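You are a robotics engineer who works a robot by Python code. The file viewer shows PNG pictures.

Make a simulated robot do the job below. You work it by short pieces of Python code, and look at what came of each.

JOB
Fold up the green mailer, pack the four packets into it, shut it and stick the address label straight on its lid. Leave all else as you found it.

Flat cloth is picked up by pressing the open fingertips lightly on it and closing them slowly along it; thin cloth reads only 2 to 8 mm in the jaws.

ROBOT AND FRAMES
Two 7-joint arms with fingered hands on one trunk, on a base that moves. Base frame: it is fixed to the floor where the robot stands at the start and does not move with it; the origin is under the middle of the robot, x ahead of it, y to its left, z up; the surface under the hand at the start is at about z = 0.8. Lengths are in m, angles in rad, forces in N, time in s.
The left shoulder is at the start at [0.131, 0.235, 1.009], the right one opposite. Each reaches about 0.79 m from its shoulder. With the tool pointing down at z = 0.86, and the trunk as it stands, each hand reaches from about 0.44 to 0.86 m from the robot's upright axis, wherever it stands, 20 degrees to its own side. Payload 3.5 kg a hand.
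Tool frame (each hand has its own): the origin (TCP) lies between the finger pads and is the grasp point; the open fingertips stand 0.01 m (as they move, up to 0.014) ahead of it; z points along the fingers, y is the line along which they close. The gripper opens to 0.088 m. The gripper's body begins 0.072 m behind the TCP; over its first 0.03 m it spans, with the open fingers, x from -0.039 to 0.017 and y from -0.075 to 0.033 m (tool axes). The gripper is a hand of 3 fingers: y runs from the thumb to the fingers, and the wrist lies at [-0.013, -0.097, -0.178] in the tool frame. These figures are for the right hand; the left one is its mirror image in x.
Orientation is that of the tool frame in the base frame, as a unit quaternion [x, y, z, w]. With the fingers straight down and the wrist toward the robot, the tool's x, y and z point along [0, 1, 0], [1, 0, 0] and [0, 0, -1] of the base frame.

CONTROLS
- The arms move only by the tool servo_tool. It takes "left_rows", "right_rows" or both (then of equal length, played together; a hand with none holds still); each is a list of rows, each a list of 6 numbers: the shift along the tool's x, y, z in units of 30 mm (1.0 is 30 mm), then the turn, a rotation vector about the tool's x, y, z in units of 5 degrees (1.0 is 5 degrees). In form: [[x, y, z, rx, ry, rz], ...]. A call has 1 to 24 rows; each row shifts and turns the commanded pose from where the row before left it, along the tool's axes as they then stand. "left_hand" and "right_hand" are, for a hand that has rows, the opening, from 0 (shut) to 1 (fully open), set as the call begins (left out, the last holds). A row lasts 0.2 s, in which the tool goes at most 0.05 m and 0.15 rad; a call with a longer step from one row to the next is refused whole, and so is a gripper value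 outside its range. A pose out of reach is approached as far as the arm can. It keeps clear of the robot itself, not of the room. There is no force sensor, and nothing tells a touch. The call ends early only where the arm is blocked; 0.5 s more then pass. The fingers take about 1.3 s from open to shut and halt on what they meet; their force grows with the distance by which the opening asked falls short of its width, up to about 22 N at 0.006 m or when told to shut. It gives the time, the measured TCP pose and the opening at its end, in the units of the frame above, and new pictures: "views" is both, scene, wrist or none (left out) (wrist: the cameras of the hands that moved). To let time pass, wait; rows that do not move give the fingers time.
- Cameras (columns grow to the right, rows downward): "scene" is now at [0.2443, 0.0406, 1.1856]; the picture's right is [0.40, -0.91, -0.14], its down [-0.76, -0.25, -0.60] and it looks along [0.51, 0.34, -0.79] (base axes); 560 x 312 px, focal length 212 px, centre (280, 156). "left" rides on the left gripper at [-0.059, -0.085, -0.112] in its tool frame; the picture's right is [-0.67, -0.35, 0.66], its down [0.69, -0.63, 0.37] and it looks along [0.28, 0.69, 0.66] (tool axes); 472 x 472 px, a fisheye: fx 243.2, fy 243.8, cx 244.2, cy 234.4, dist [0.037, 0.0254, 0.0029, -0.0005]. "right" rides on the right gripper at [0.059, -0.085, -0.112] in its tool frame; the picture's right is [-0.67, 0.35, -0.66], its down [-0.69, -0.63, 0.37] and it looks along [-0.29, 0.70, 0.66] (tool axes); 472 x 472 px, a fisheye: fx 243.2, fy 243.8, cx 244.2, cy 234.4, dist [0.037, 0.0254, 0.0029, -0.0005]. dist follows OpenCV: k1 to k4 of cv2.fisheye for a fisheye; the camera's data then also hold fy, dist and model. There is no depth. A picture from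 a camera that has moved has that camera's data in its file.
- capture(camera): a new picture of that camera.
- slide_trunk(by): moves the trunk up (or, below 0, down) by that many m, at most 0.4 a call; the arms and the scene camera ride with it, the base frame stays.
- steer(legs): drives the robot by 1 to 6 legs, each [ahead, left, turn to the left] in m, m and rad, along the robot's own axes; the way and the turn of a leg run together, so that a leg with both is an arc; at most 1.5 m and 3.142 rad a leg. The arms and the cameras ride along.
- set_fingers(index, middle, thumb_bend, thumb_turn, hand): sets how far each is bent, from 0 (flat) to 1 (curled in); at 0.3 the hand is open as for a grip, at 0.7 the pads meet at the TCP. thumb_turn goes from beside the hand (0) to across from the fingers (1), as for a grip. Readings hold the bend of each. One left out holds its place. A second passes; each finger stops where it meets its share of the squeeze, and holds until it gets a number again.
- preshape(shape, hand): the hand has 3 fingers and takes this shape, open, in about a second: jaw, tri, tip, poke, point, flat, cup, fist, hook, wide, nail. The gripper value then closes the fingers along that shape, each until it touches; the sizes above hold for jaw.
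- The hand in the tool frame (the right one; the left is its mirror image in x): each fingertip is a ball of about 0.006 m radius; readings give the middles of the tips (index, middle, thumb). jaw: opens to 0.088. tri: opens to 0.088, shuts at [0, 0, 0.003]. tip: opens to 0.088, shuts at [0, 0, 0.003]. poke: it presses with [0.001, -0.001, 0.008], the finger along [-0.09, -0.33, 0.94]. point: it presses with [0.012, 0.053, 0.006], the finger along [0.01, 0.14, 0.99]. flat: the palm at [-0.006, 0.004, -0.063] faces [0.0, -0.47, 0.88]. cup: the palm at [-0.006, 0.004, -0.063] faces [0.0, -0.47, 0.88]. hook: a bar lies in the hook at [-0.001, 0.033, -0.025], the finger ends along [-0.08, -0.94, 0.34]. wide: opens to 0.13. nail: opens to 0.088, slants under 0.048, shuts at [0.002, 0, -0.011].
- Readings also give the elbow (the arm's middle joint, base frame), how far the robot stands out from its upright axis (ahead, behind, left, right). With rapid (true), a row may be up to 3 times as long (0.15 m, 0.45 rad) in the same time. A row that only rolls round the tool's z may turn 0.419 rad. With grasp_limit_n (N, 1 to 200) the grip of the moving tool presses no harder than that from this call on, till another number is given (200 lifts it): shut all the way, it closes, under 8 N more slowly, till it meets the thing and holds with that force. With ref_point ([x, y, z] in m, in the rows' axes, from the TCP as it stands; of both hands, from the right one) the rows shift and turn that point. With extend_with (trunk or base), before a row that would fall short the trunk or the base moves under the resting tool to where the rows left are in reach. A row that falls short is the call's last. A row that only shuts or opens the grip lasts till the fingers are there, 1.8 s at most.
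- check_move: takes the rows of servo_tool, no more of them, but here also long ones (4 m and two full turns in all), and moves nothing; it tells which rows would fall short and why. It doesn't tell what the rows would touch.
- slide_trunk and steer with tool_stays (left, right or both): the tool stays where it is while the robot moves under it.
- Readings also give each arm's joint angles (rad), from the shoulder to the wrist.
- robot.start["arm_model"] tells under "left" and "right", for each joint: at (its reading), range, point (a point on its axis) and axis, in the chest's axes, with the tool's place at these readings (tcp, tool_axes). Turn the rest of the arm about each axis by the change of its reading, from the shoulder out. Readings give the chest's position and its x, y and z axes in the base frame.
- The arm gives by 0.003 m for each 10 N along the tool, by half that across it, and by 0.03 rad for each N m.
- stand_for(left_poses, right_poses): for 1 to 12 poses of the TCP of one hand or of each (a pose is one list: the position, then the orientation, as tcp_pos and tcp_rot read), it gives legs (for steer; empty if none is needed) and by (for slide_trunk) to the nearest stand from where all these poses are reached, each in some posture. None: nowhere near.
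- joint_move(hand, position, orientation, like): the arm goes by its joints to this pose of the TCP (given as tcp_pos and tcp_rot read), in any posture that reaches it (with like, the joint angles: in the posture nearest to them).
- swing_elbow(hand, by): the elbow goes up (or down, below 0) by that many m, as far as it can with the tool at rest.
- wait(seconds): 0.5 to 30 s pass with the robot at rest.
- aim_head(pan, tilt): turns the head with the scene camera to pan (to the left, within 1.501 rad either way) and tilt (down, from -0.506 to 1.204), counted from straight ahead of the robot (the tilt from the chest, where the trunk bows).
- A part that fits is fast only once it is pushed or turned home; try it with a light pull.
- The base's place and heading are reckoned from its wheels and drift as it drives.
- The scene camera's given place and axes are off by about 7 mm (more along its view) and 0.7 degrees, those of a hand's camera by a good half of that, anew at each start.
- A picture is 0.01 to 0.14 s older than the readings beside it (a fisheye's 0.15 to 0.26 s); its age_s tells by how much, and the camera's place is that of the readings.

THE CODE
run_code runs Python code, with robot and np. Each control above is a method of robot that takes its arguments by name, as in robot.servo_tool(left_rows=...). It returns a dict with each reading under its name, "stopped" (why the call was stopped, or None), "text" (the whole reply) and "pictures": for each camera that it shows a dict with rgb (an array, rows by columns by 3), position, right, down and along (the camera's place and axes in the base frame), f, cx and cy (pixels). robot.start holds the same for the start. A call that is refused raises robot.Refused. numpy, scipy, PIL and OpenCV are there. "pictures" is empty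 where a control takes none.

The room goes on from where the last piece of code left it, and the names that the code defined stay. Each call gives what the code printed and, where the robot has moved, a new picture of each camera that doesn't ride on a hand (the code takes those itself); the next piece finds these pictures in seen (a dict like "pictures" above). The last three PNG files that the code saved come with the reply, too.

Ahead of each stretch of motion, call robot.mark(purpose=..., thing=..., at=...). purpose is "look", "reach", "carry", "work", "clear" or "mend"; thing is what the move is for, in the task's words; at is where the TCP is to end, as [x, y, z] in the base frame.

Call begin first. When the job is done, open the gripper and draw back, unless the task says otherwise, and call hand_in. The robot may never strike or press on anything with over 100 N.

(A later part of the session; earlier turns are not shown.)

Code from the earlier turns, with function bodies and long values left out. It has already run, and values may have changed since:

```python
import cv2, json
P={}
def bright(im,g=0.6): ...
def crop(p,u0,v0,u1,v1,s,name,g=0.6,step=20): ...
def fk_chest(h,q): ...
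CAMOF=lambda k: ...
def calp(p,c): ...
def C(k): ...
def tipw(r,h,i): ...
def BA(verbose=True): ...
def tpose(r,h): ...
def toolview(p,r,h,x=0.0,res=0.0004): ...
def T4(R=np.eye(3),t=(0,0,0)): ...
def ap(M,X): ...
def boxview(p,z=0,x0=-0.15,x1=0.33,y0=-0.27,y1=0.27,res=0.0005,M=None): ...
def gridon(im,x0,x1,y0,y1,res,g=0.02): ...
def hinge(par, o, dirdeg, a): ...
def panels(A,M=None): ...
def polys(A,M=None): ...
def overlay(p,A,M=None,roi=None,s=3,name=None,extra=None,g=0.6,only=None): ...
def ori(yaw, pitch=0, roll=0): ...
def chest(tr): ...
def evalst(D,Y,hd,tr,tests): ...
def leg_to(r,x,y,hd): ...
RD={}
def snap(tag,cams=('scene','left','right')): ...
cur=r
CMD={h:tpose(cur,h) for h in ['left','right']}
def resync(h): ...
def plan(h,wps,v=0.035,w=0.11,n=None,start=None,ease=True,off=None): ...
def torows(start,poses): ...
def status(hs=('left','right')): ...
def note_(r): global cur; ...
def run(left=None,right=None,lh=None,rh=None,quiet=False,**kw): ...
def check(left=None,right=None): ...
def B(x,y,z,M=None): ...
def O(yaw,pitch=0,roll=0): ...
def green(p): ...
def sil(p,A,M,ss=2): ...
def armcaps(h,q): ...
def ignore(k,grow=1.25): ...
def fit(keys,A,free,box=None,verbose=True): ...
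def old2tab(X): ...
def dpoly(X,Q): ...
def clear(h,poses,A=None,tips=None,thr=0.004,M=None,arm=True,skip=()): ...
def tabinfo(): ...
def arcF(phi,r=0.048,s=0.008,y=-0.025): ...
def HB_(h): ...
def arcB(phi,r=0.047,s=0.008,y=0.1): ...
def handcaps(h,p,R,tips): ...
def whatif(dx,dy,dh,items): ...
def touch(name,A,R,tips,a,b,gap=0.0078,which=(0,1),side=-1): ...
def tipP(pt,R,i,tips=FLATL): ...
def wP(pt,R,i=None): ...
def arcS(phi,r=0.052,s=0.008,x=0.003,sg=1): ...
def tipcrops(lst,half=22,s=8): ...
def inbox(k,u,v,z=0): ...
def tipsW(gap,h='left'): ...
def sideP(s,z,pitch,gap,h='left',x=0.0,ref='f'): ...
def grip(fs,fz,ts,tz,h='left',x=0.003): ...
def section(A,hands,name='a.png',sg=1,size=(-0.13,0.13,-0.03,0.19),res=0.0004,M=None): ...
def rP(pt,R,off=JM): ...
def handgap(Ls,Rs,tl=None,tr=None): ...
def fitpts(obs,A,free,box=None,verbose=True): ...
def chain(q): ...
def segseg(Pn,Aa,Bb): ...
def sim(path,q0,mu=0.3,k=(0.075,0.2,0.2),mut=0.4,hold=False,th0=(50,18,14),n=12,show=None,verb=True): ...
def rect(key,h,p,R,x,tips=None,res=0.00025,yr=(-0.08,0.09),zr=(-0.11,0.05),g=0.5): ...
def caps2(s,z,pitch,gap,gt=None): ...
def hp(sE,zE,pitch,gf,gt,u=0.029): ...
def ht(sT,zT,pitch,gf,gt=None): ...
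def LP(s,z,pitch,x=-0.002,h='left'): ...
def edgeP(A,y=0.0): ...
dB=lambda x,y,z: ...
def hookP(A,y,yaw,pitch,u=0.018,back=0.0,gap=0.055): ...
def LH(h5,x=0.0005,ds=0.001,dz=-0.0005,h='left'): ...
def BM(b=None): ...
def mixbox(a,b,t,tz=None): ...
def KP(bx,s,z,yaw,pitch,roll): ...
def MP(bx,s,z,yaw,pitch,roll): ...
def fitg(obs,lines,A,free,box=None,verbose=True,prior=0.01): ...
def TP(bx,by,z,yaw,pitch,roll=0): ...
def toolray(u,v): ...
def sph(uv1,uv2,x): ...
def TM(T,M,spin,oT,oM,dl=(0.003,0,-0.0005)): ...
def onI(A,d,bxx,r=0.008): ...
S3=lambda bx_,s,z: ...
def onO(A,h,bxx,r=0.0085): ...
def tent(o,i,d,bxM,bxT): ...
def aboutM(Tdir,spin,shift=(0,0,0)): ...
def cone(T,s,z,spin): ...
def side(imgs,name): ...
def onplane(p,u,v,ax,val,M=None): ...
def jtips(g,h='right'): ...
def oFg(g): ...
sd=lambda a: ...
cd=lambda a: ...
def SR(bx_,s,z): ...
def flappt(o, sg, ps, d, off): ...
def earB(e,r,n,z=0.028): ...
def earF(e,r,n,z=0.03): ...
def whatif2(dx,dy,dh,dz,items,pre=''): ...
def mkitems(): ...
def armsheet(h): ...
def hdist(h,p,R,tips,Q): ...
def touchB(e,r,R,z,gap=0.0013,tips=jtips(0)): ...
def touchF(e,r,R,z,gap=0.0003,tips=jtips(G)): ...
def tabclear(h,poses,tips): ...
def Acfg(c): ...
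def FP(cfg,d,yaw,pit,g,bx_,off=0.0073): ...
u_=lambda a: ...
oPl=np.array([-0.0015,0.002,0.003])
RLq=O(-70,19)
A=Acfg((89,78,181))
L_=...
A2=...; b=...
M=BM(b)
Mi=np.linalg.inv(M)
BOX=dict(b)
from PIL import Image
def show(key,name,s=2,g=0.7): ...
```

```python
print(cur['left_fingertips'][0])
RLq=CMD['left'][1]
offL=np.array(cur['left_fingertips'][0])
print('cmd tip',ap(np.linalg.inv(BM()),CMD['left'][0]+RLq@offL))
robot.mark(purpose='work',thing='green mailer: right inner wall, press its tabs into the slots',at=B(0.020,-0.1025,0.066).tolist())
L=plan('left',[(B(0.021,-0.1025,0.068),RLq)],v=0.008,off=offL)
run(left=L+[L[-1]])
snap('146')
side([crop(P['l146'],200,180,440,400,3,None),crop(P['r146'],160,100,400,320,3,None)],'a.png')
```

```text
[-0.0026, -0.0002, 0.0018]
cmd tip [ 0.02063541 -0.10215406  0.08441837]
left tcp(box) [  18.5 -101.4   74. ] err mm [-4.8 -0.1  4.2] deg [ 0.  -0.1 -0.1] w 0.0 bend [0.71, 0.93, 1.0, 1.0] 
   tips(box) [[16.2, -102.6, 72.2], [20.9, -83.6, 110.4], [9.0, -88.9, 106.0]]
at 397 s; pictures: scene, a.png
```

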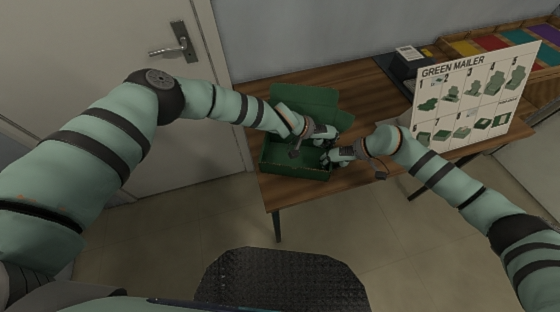

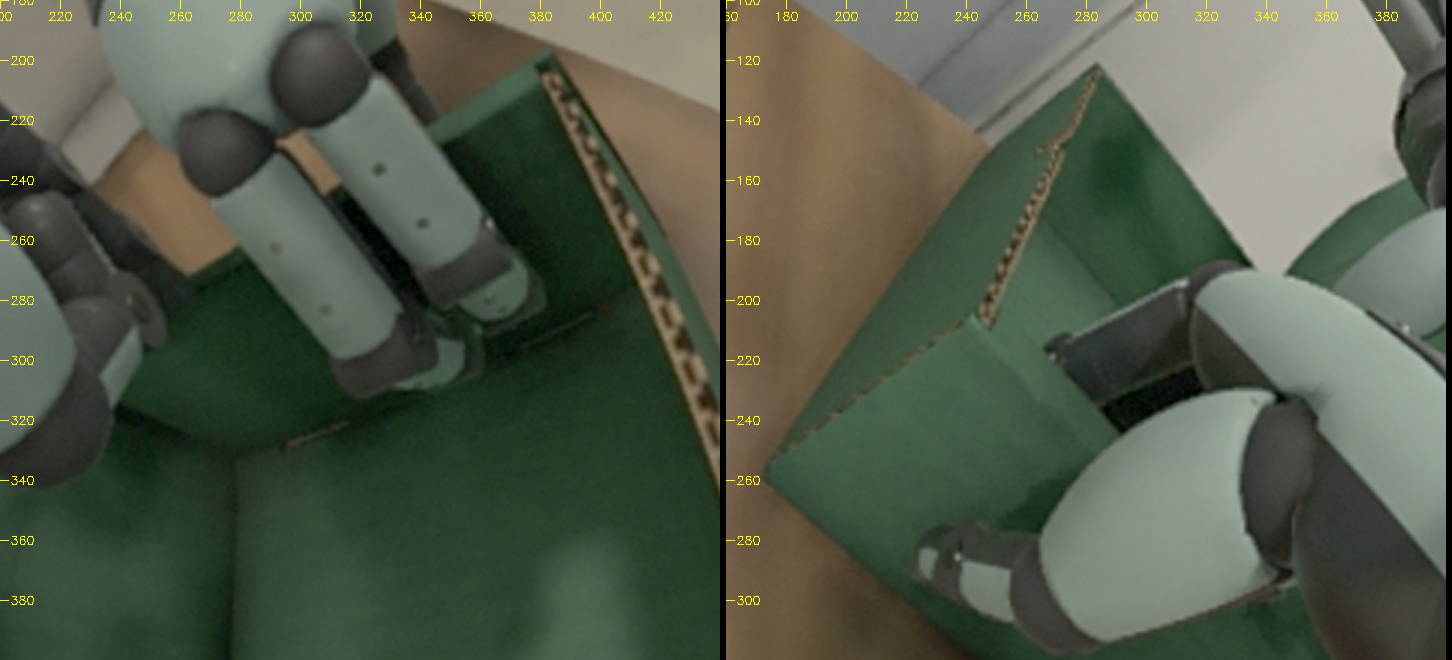

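```python
L=plan('left',[(B(0.021,-0.1025,0.056),RLq)],v=0.006,off=offL)
run(left=L+[L[-1]])
status(['right'])
snap('147')
side([crop(P['l147'],200,180,440,400,3,None),crop(P['r147'],160,100,400,320,3,None)],'a.png')
```

```text
left tcp(box) [  18.7 -102.8   73.4] err mm [-4.7 -1.5 15.6] deg [-0.7 -0.1 -0.1] w 0.0 bend [0.7, 0.93, 1.0, 1.0] 
   tips(box) [[17.9, -105.3, 71.3], [21.1, -84.5, 109.6], [9.2, -89.9, 105.2]]
right tcp(box) [ -29.7 -110.7   25.8] err mm [ 0.9 -2.2 -0.7] deg [ 0.1 -0.3 -0.1] w 0.0115 bend [0.68, 0.68, 0.68, 1.0] 
   tips(box) [[-35.2, -99.9, 25.2], [-21.4, -100.0, 26.7], [-29.3, -117.0, 23.7]]
at 398 s; pictures: scene, a.png
```

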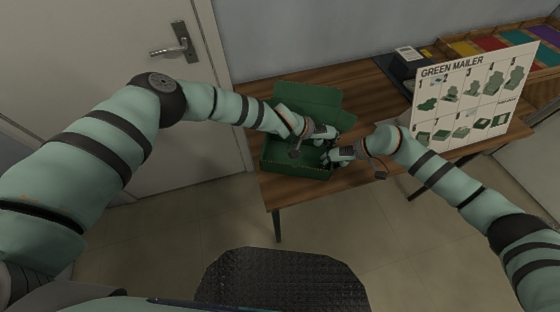

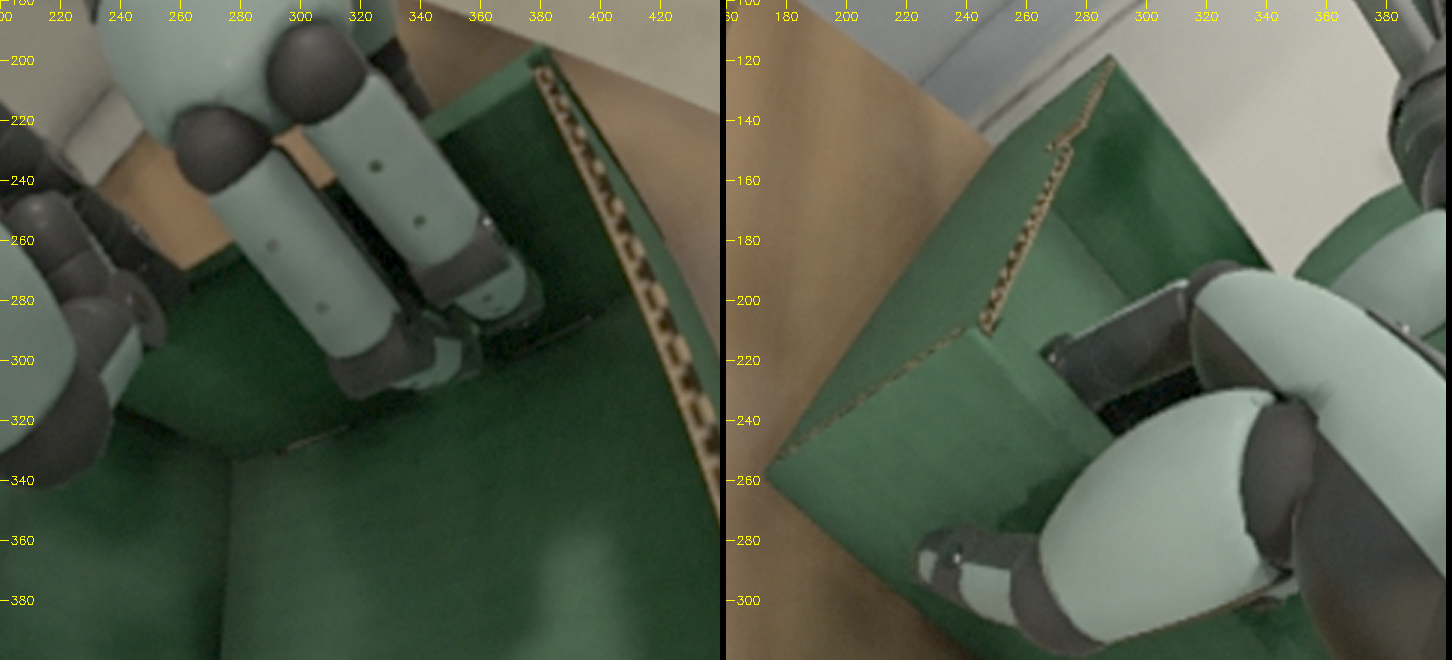

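```python
print(cur['text'][:1500])
a=[crop(P[k],260,260,430,350,6,None,g=0.42) for k in ['l146','l147']]
Image.fromarray(np.vstack(a)).save('a.png')
a=[crop(P[k],220,180,320,270,7,None,g=0.6) for k in ['r146','r147']]
side(a,'b.png')
```

```text
t: 398.2
left_tcp_pos: [0.3249, 0.3223, 0.8754]
left_tcp_rot: [0.984, 0.041, 0.006, 0.171]
left_gripper_width: 0.0
left_shape: poke
left_bend: [0.7, 0.93, 1.0, 1.0]
left_fingertips: [[-0.0015, 0.0013, 0.0027], [0.008, -0.0034, -0.0397], [-0.005, -0.0036, -0.0351]]
left_joint angles: [1.473, 0.346, -1.901, 1.197, 0.433, 0.182, 1.052]
left_elbow: [0.2391, 0.688, 1.1796]
right_tcp_pos: [0.276, 0.3262, 0.8278]
right_tcp_rot: [0.132, 0.989, 0.07, 0.012]
right_gripper_width: 0.0115
right_shape: jaw
right_bend: [0.68, 0.68, 0.68, 1.0]
right_fingertips: [[0.0057, 0.0104, 0.0021], [-0.0081, 0.0109, 0.0007], [-0.0006, -0.0066, 0.0012]]
right_joint angles: [0.639, 0.717, -0.796, 1.499, -1.878, 1.126, 1.798]
right_elbow: [-0.0012, 0.0887, 1.0394]
left joints allow a turn about the tool's z of: [0.873, -2.269]
trunk travel left (down, up): [-0.301, 0.154]
robot x, y, heading: [-0.1404, 0.5222, -0.175]
stands out: [0.526, 0.256, 0.31, 0.479]
chest position: [-0.1543, 0.5228, 1.2262]
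chest axes: [[0.9823, -0.1765, -0.063], [0.1768, 0.9842, 0.0], [0.062, -0.0111, 0.998]]
head pan, tilt: [0.099, 0.949]
at 398 s; pictures: a.png, b.png
```

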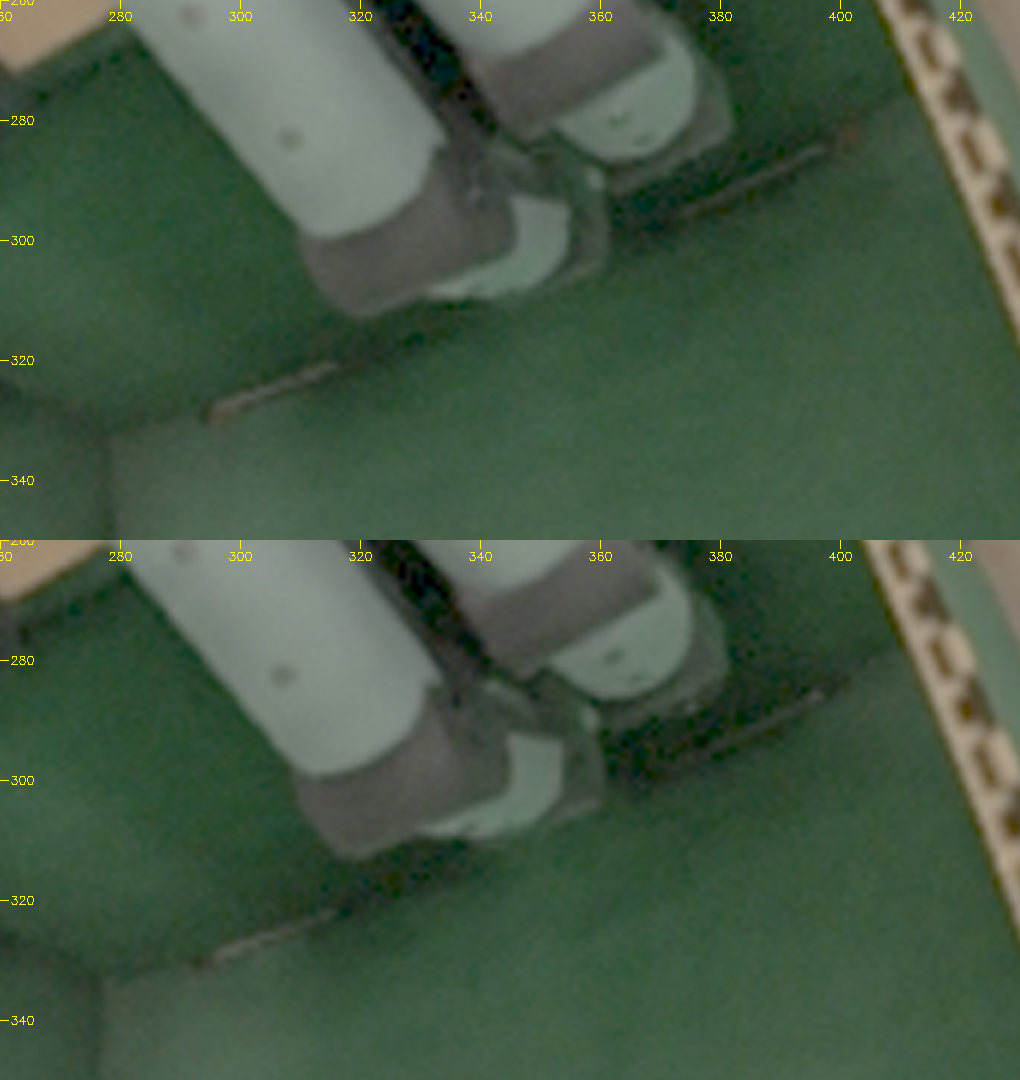

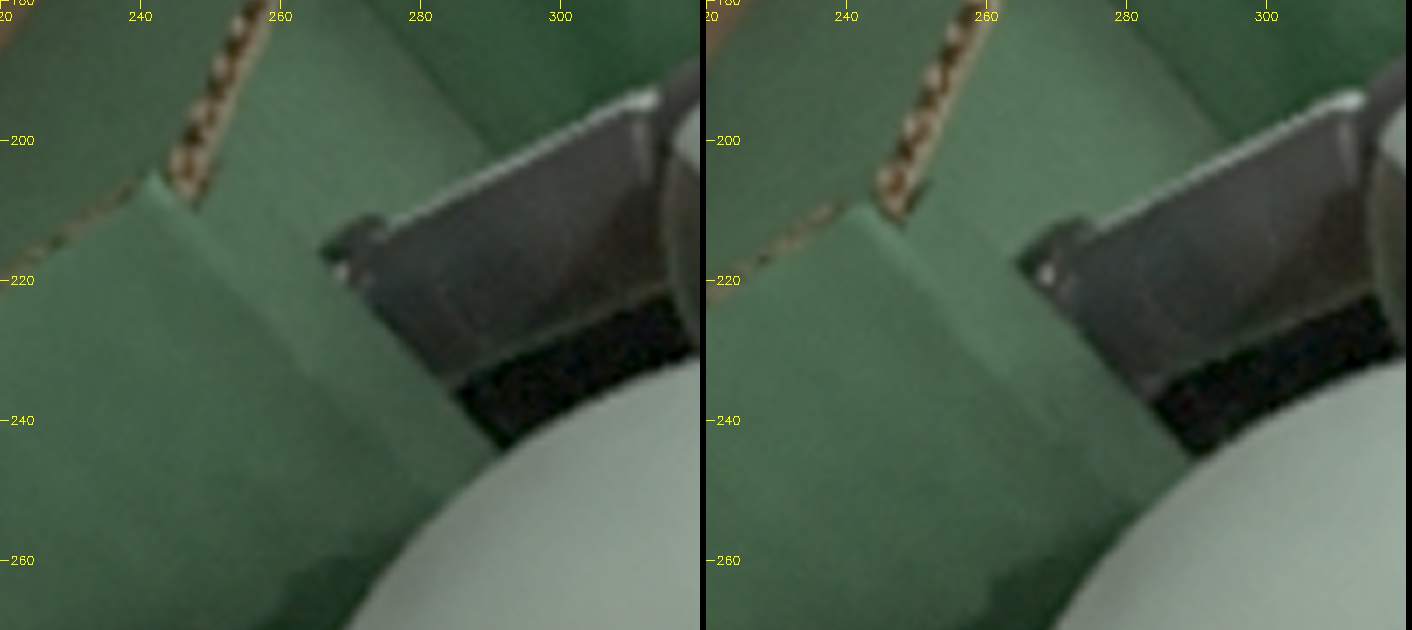

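```python
ks=[k for k in P if k[0]=='r' and k[1:].isdigit() and 108<=int(k[1:])<=131]
print(ks)
tiles=[]
for k in ks:
    im=bright(P[k]['rgb'],0.55); im=cv2.resize(im,(236,236),interpolation=cv2.INTER_AREA); cv2.putText(im,k,(5,20),0,0.6,(255,255,0),2); tiles.append(im)
while len(tiles)%6: tiles.append(np.zeros_like(tiles[0]))
Image.fromarray(np.vstack([np.hstack(tiles[i:i+6]) for i in range(0,len(tiles),6)])).save('a.png')
for k in ks:
    r=RD[k]; print(k,r['t'],r['right_shape'],np.round(tipw(r,'right',0),4),r['left_shape'],r['left_gripper_width'])
```

```text
['r108', 'r109', 'r110', 'r111', 'r112', 'r113', 'r114', 'r115', 'r116', 'r117', 'r118', 'r119', 'r120', 'r121', 'r122', 'r123', 'r124', 'r125', 'r126', 'r127', 'r128', 'r129', 'r130', 'r131']
r108 278.4 poke [0.3283 0.5345 0.8774] wide 0.0178
r109 279.9 poke [0.3302 0.5343 0.8785] wide 0.0178
r110 281.8 poke [0.3263 0.5321 0.8788] wide 0.0174
r111 284.4 poke [0.3286 0.5342 0.879 ] wide 0.0126
r112 286.5 poke [0.327  0.531  0.8761] wide 0.0122
r113 289.0 poke [0.4271 0.4774 1.072 ] wide 0.0109
r114 291.6 poke [0.3684 0.4722 1.0436] wide 0.0113
r115 293.9 poke [0.3558 0.4743 1.0444] wide 0.0119
r116 295.6 poke [0.3092 0.4835 1.0408] wide 0.012
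r117 300.9 jaw [0.3993 0.4426 1.083 ] wide 0.0094
r118 306.0 jaw [0.4021 0.4436 0.9931] wide 0.0103
r119 307.9 jaw [0.4017 0.4423 0.9939] wide 0.0202
r120 308.9 jaw [0.4003 0.4424 0.9929] wide 0.0192
r121 311.6 jaw [0.4128 0.4421 0.9877] wide 0.0143
r122 313.7 jaw [0.4202 0.4394 0.984 ] wide 0.0233
r123 318.7 jaw [0.3494 0.4508 0.9951] wide 0.0096
r124 320.7 jaw [0.3411 0.4513 0.9947] wide 0.0112
r125 328.4 poke [0.2288 0.4891 0.9702] wide 0.0116
r126 328.4 poke [0.2288 0.4891 0.9702] wide 0.0116
r127 331.5 poke [0.2331 0.5288 0.8571] wide 0.0116
r128 332.6 poke [0.2414 0.5276 0.8541] wide 0.0108
r129 335.7 poke [0.3273 0.5133 0.8866] wide 0.0104
r130 339.0 poke [0.3305 0.5254 0.8718] wide 0.0106
r131 343.0 poke [0.3281 0.5197 0.8872] wide 0.0208
at 398 s; pictures: a.png
```

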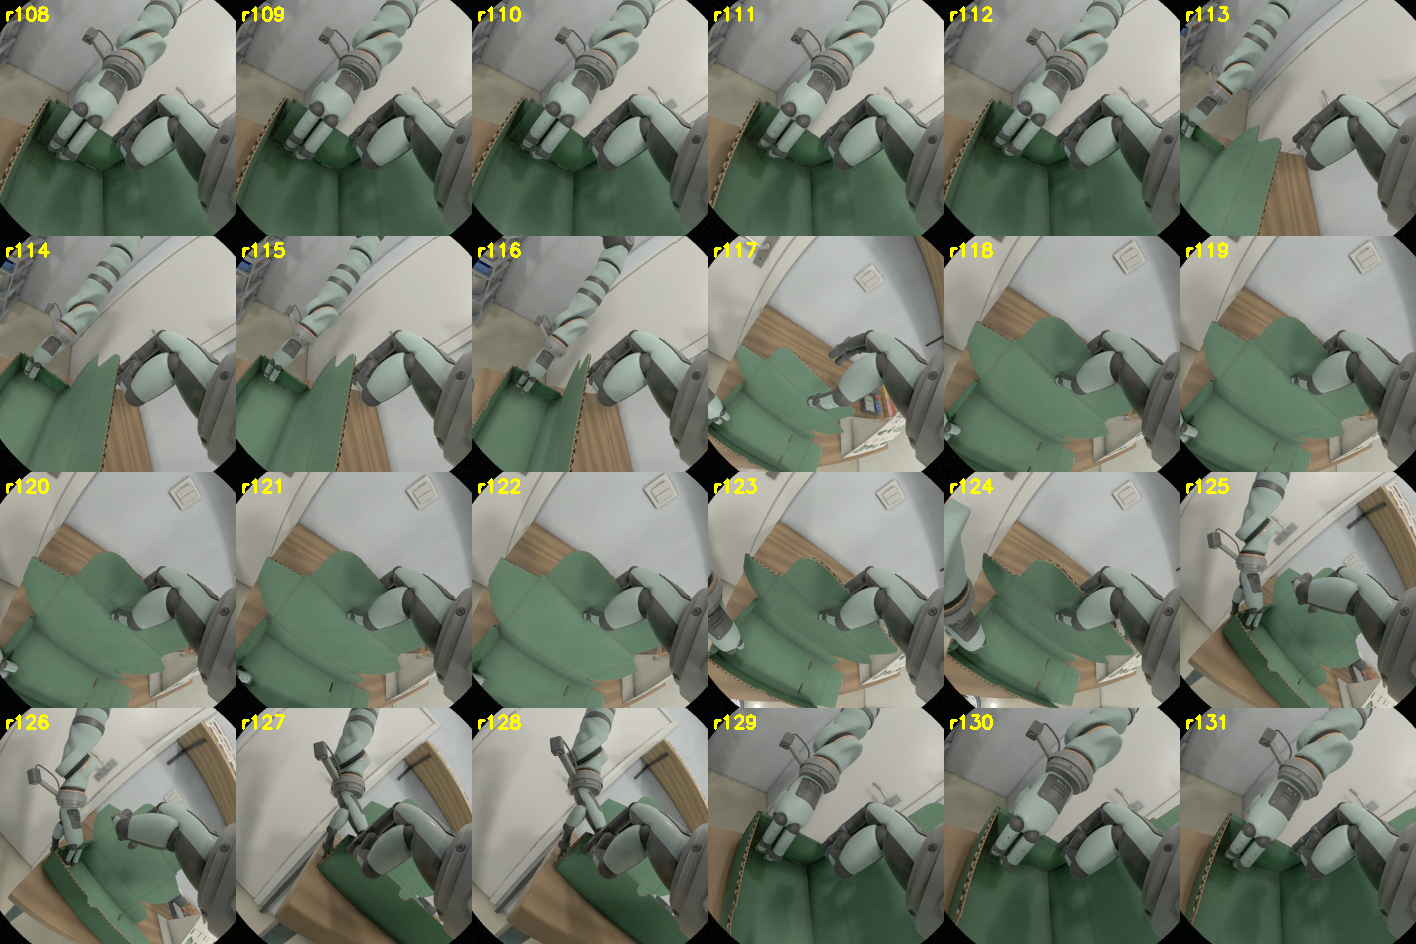

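```python
def cr(k,u0,v0,u1,v1,s,g=0.42,flip=False):
    o=crop(P[k],u0,v0,u1,v1,s,None,g=g)
    return o[:,::-1] if flip else o
a=[cr('r129',58,170,248,350,3.7,flip=True),cr('r130',58,170,248,350,3.7,flip=True)]
b_=[cr('r131',58,170,248,350,3.7,flip=True),cr('l147',240,170,430,350,3.7)]
Image.fromarray(np.vstack([np.hstack(a),np.hstack(b_)])).save('a.png')
for k in ['r129','r130','r131']:
    r=RD[k]; print(k,r['left_gripper_width'],[np.round(tipw(r,'left',i),4) for i in range(3)],np.round(tipw(r,'right',0),4))
```

```text
r129 0.0104 [array([0.2717, 0.5301, 0.8122]), array([0.2855, 0.5287, 0.8136]), array([0.2778, 0.5465, 0.8112])] [0.3273 0.5133 0.8866]
r130 0.0106 [array([0.2709, 0.5305, 0.8093]), array([0.2837, 0.528 , 0.811 ]), array([0.2783, 0.5475, 0.8112])] [0.3305 0.5254 0.8718]
r131 0.0208 [array([0.271 , 0.5286, 0.8087]), array([0.2851, 0.5264, 0.8084]), array([0.2807, 0.5617, 0.8105])] [0.3281 0.5197 0.8872]
at 398 s; pictures: a.png
```

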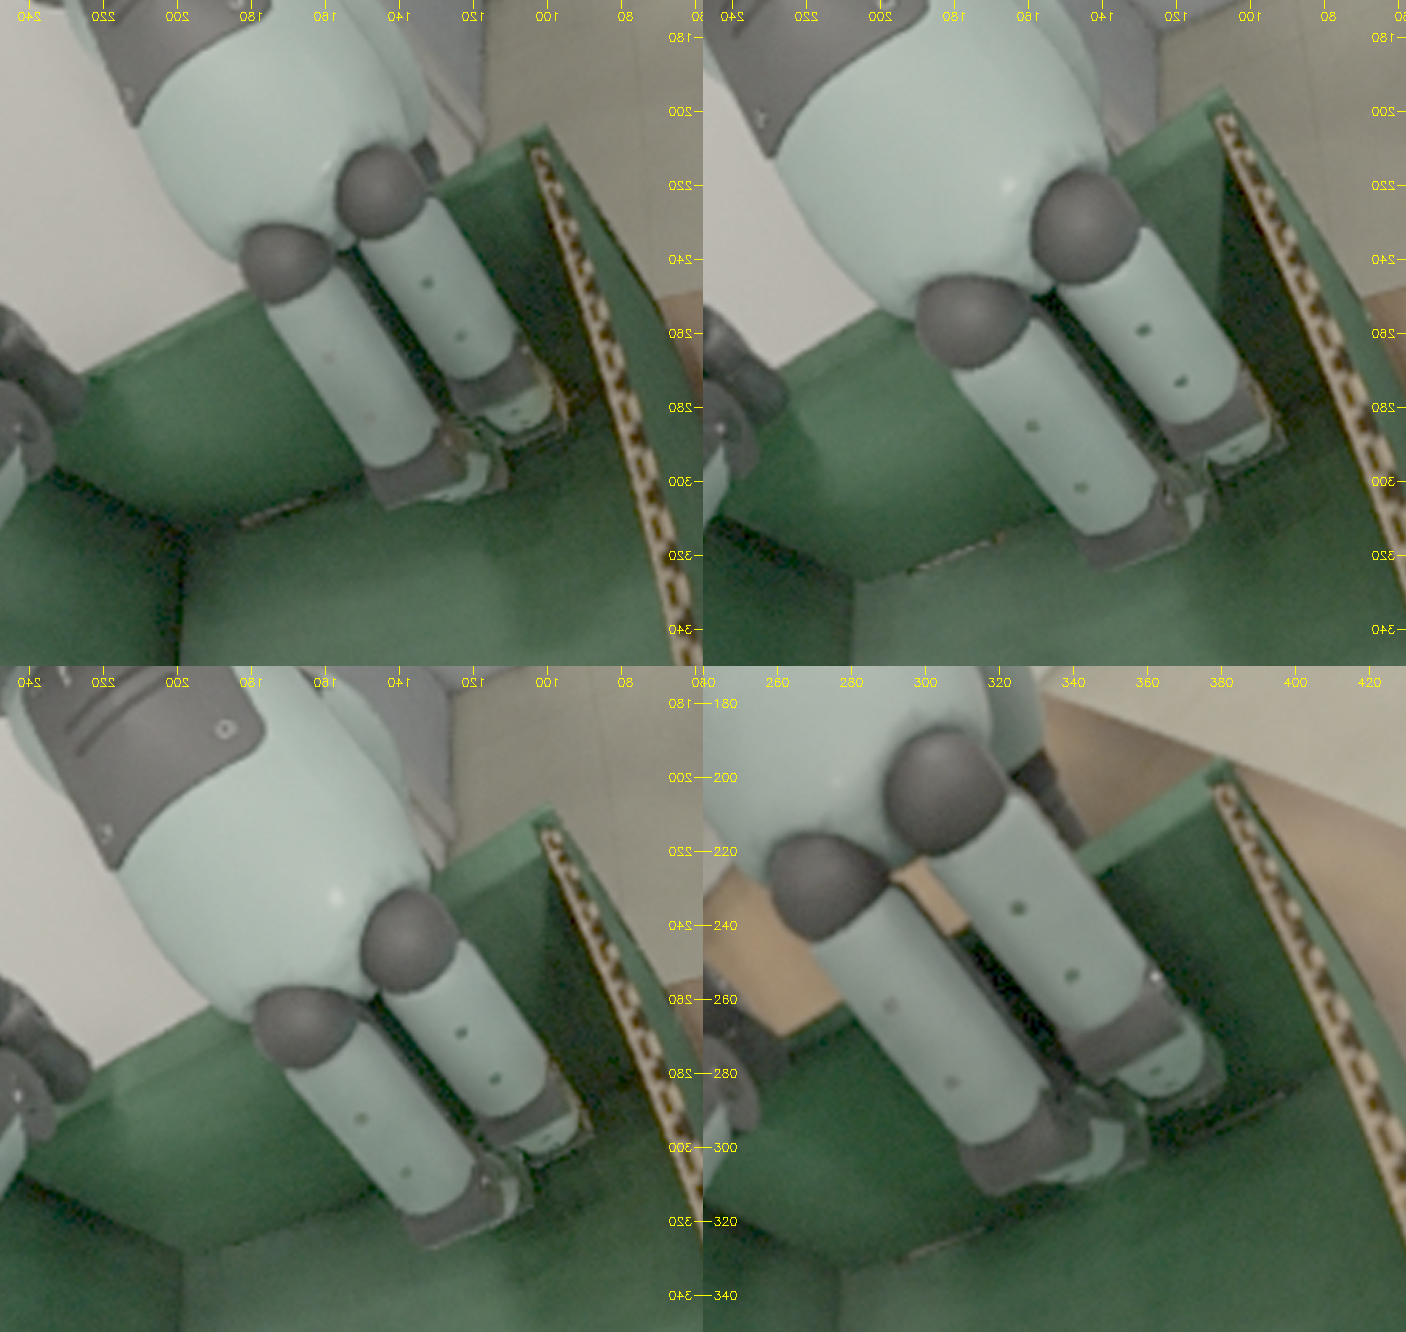

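```python
robot.mark(purpose='work',thing='green mailer: check that the right tabs hold',at=B(0.021,-0.1025,0.086).tolist())
run(right=[CMD['right']]*3,rh=0.27,quiet=True)
L=plan('left',[(B(0.021,-0.1025,0.086),RLq)],v=0.012,off=offL)
run(left=L)
status(['right'])
snap('148')
side([crop(P['l148'],220,170,440,370,3.5,None,g=0.45),crop(P['r148'],160,100,400,320,3,None)],'a.png')
```

```text
left tcp(box) [  20.8 -100.9   87.2] err mm [-2.6  0.4 -0.6] deg [ 0.1 -0.1 -0.1] w 0.0 bend [0.71, 0.93, 1.0, 1.0] 
   tips(box) [[19.8, -104.0, 84.7], [23.2, -83.1, 123.7], [11.3, -88.5, 119.2]]
right tcp(box) [ -30.2 -110.4   26.3] err mm [ 0.4 -2.  -0.2] deg [ 0.2 -0.1  0. ] w 0.0241 bend [0.59, 0.59, 0.59, 1.0] 
   tips(box) [[-35.0, -91.4, 25.5], [-21.5, -92.0, 26.2], [-30.7, -127.8, 22.0]]
at 401 s; pictures: scene, a.png
```

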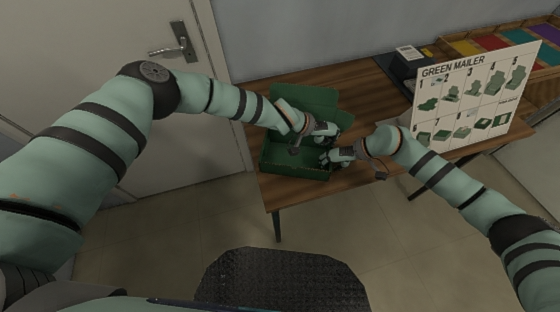

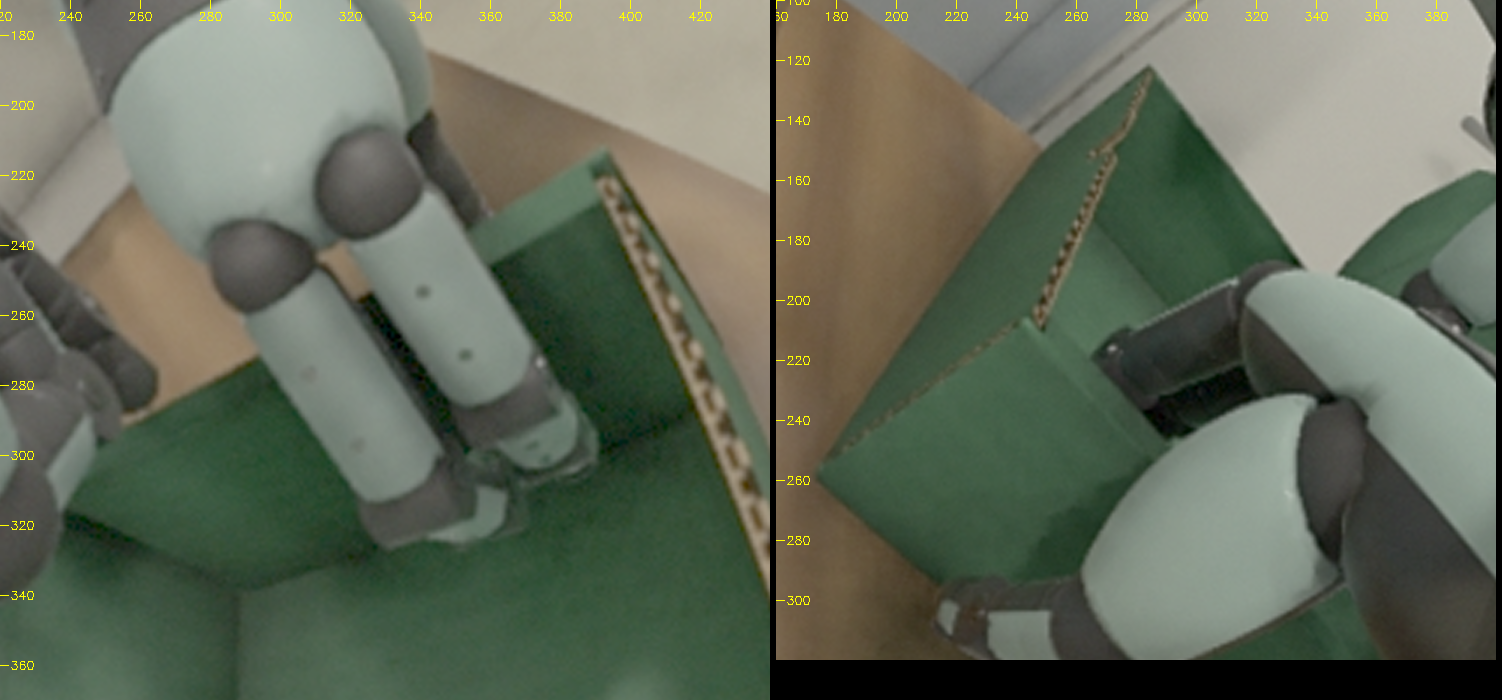

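```python
Image.fromarray(np.vstack([crop(P['l148'],270,270,430,350,7,None,g=0.4),crop(P['l147'],260,265,420,345,7,None,g=0.4)])).save('a.png')
for k,pts in [('l148',[(288,338),(320,328),(395,298),(415,290)]),('l147',[(277,332),(296,329),(316,322),(397,285),(410,277)])]:
    print(k,[(onplane(C(k),u,v,2,0.0007)*1000).round(1).tolist() for u,v in pts])
```

```text
l148 [[63.2, -106.0, 0.7], [28.7, -104.6, 0.7], [-37.3, -103.4, 0.7], [-52.7, -102.2, 0.7]]
l147 [[63.1, -108.9, 0.7], [42.1, -105.1, 0.7], [22.3, -104.5, 0.7], [-44.9, -105.0, 0.7], [-54.9, -105.9, 0.7]]
at 401 s; pictures: a.png
```

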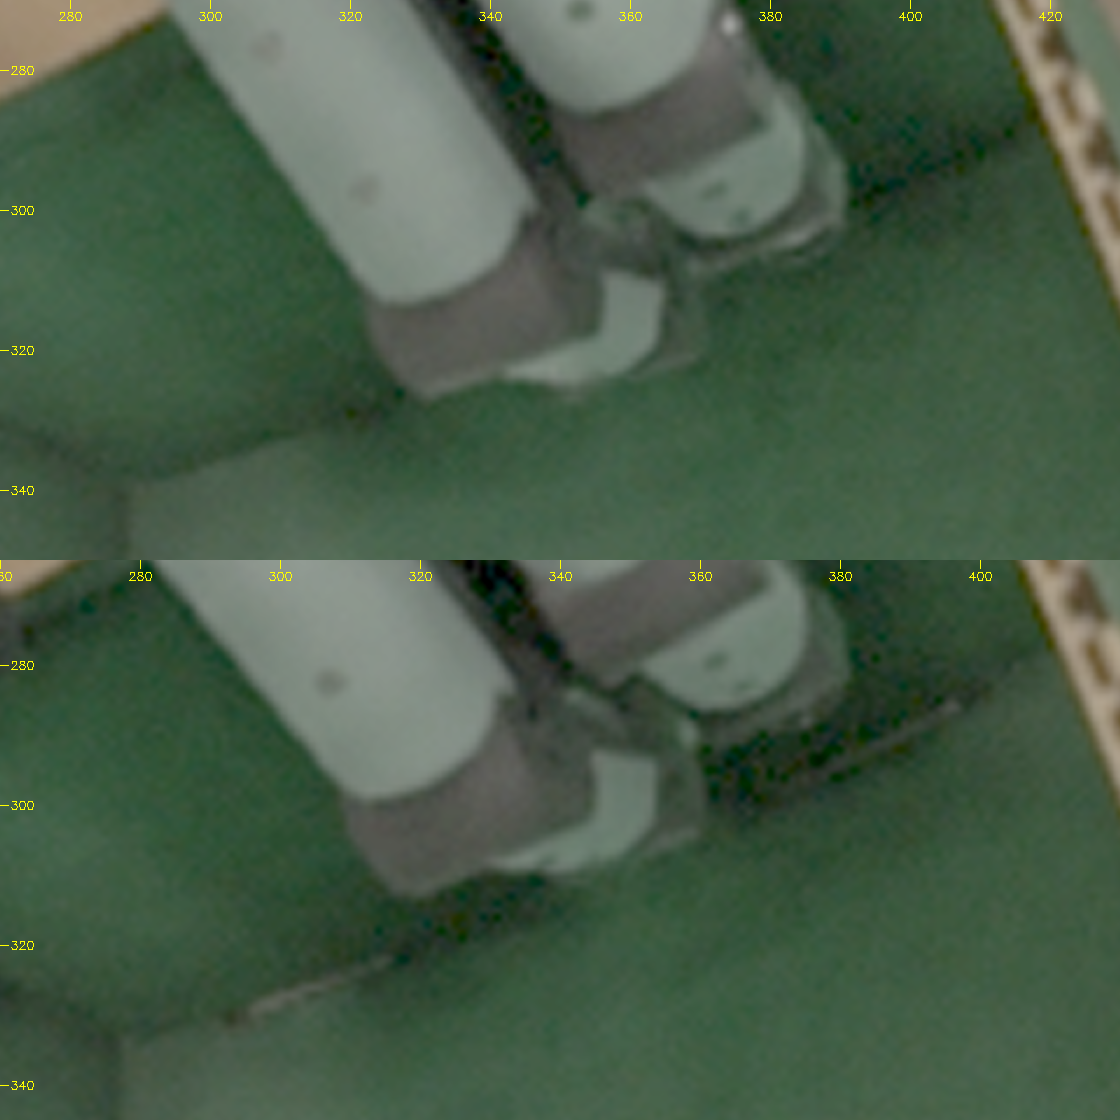

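```python
A.update(sR=90,iR=90,eFR=88); A2=dict(A)
print([k for k in P if not k[1:].isdigit() or int(k[1:])<8])
show('s3','a.png',2); show('l3','b.png',2); show('r3','c.png',2)
```

```text
['s0', 'l0', 'r0', 's1', 's2', 's3', 'l3', 'r3', 's4', 'l4', 'r4', 's5', 'l5', 'r5', 's6', 'l6', 'r6', 'l7', 'l12b']
at 401 s; pictures: a.png, b.png, c.png
```

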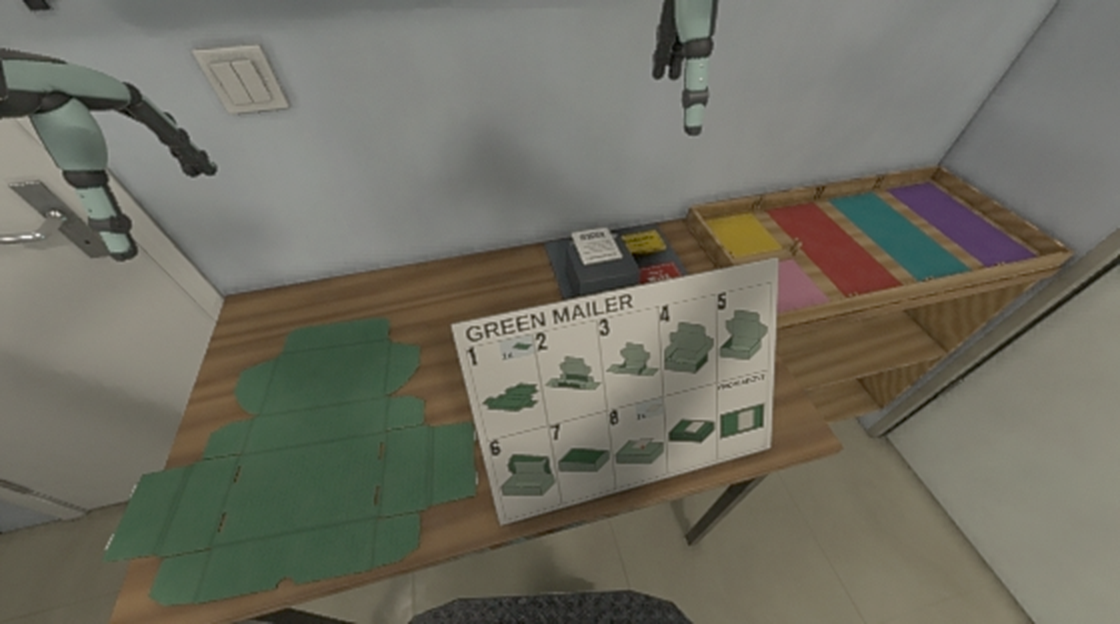

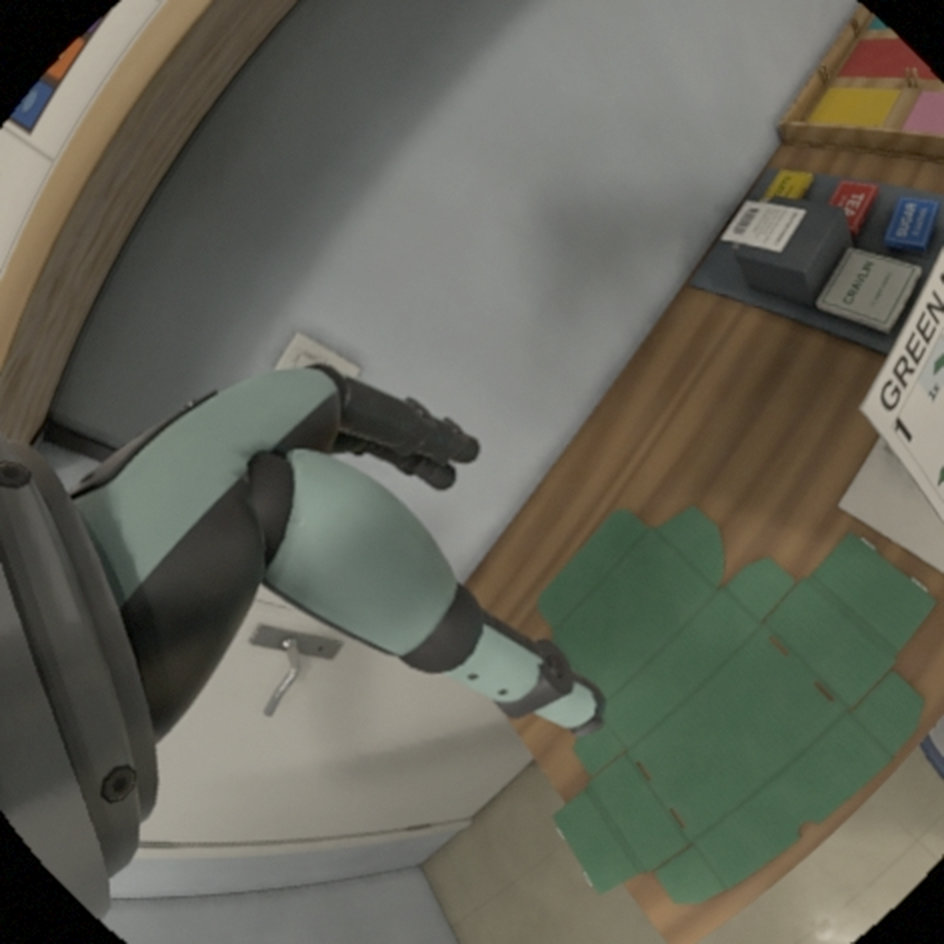

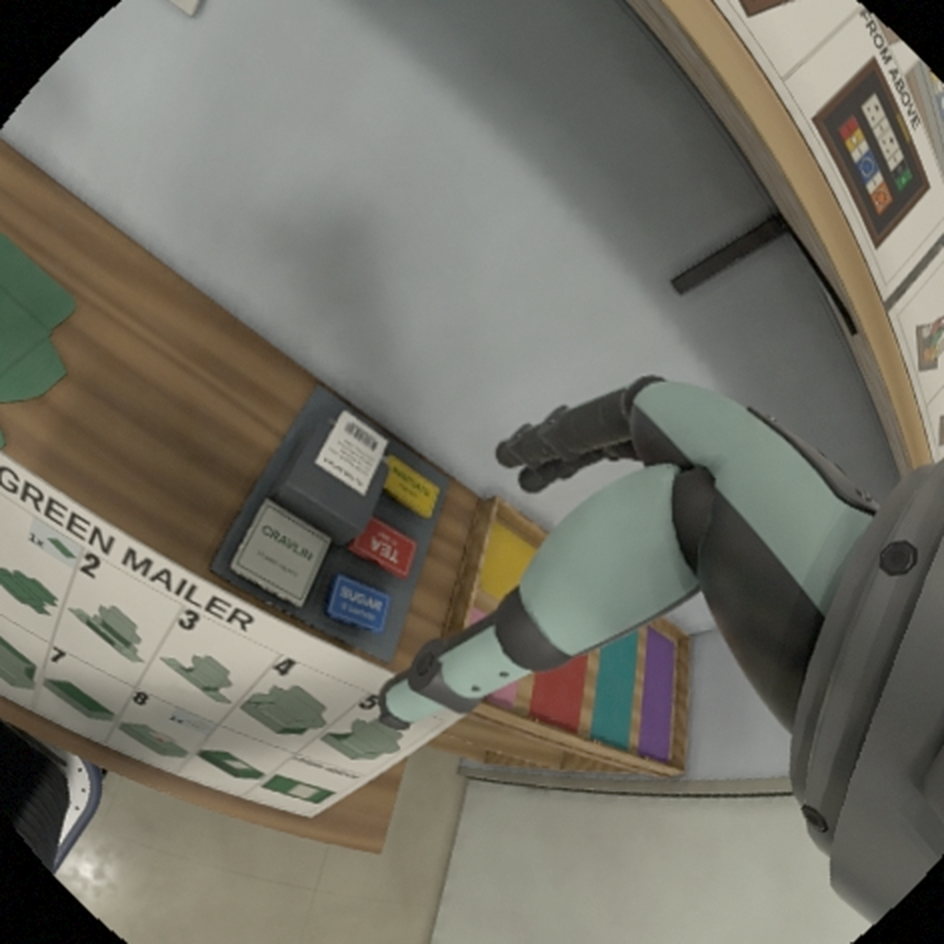

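```python
crop(P['l3'],340,70,472,185,9,'a.png',g=0.7,step=10); crop(P['r3'],100,190,235,335,8,'b.png',g=0.7,step=10); crop(P['s3'],265,105,355,155,12,'c.png',g=0.7,step=10)
for k in ['l3','r3','s3','r0']: print(k,P[k]['position'])
```

```text
l3 [0.301  0.2029 1.3684]
r3 [ 0.3698 -0.0618  1.4082]
s3 [ 0.1117 -0.0035  1.4249]
r0 [ 0.3702 -0.0631  1.2082]
at 401 s; pictures: a.png, b.png, c.png
```

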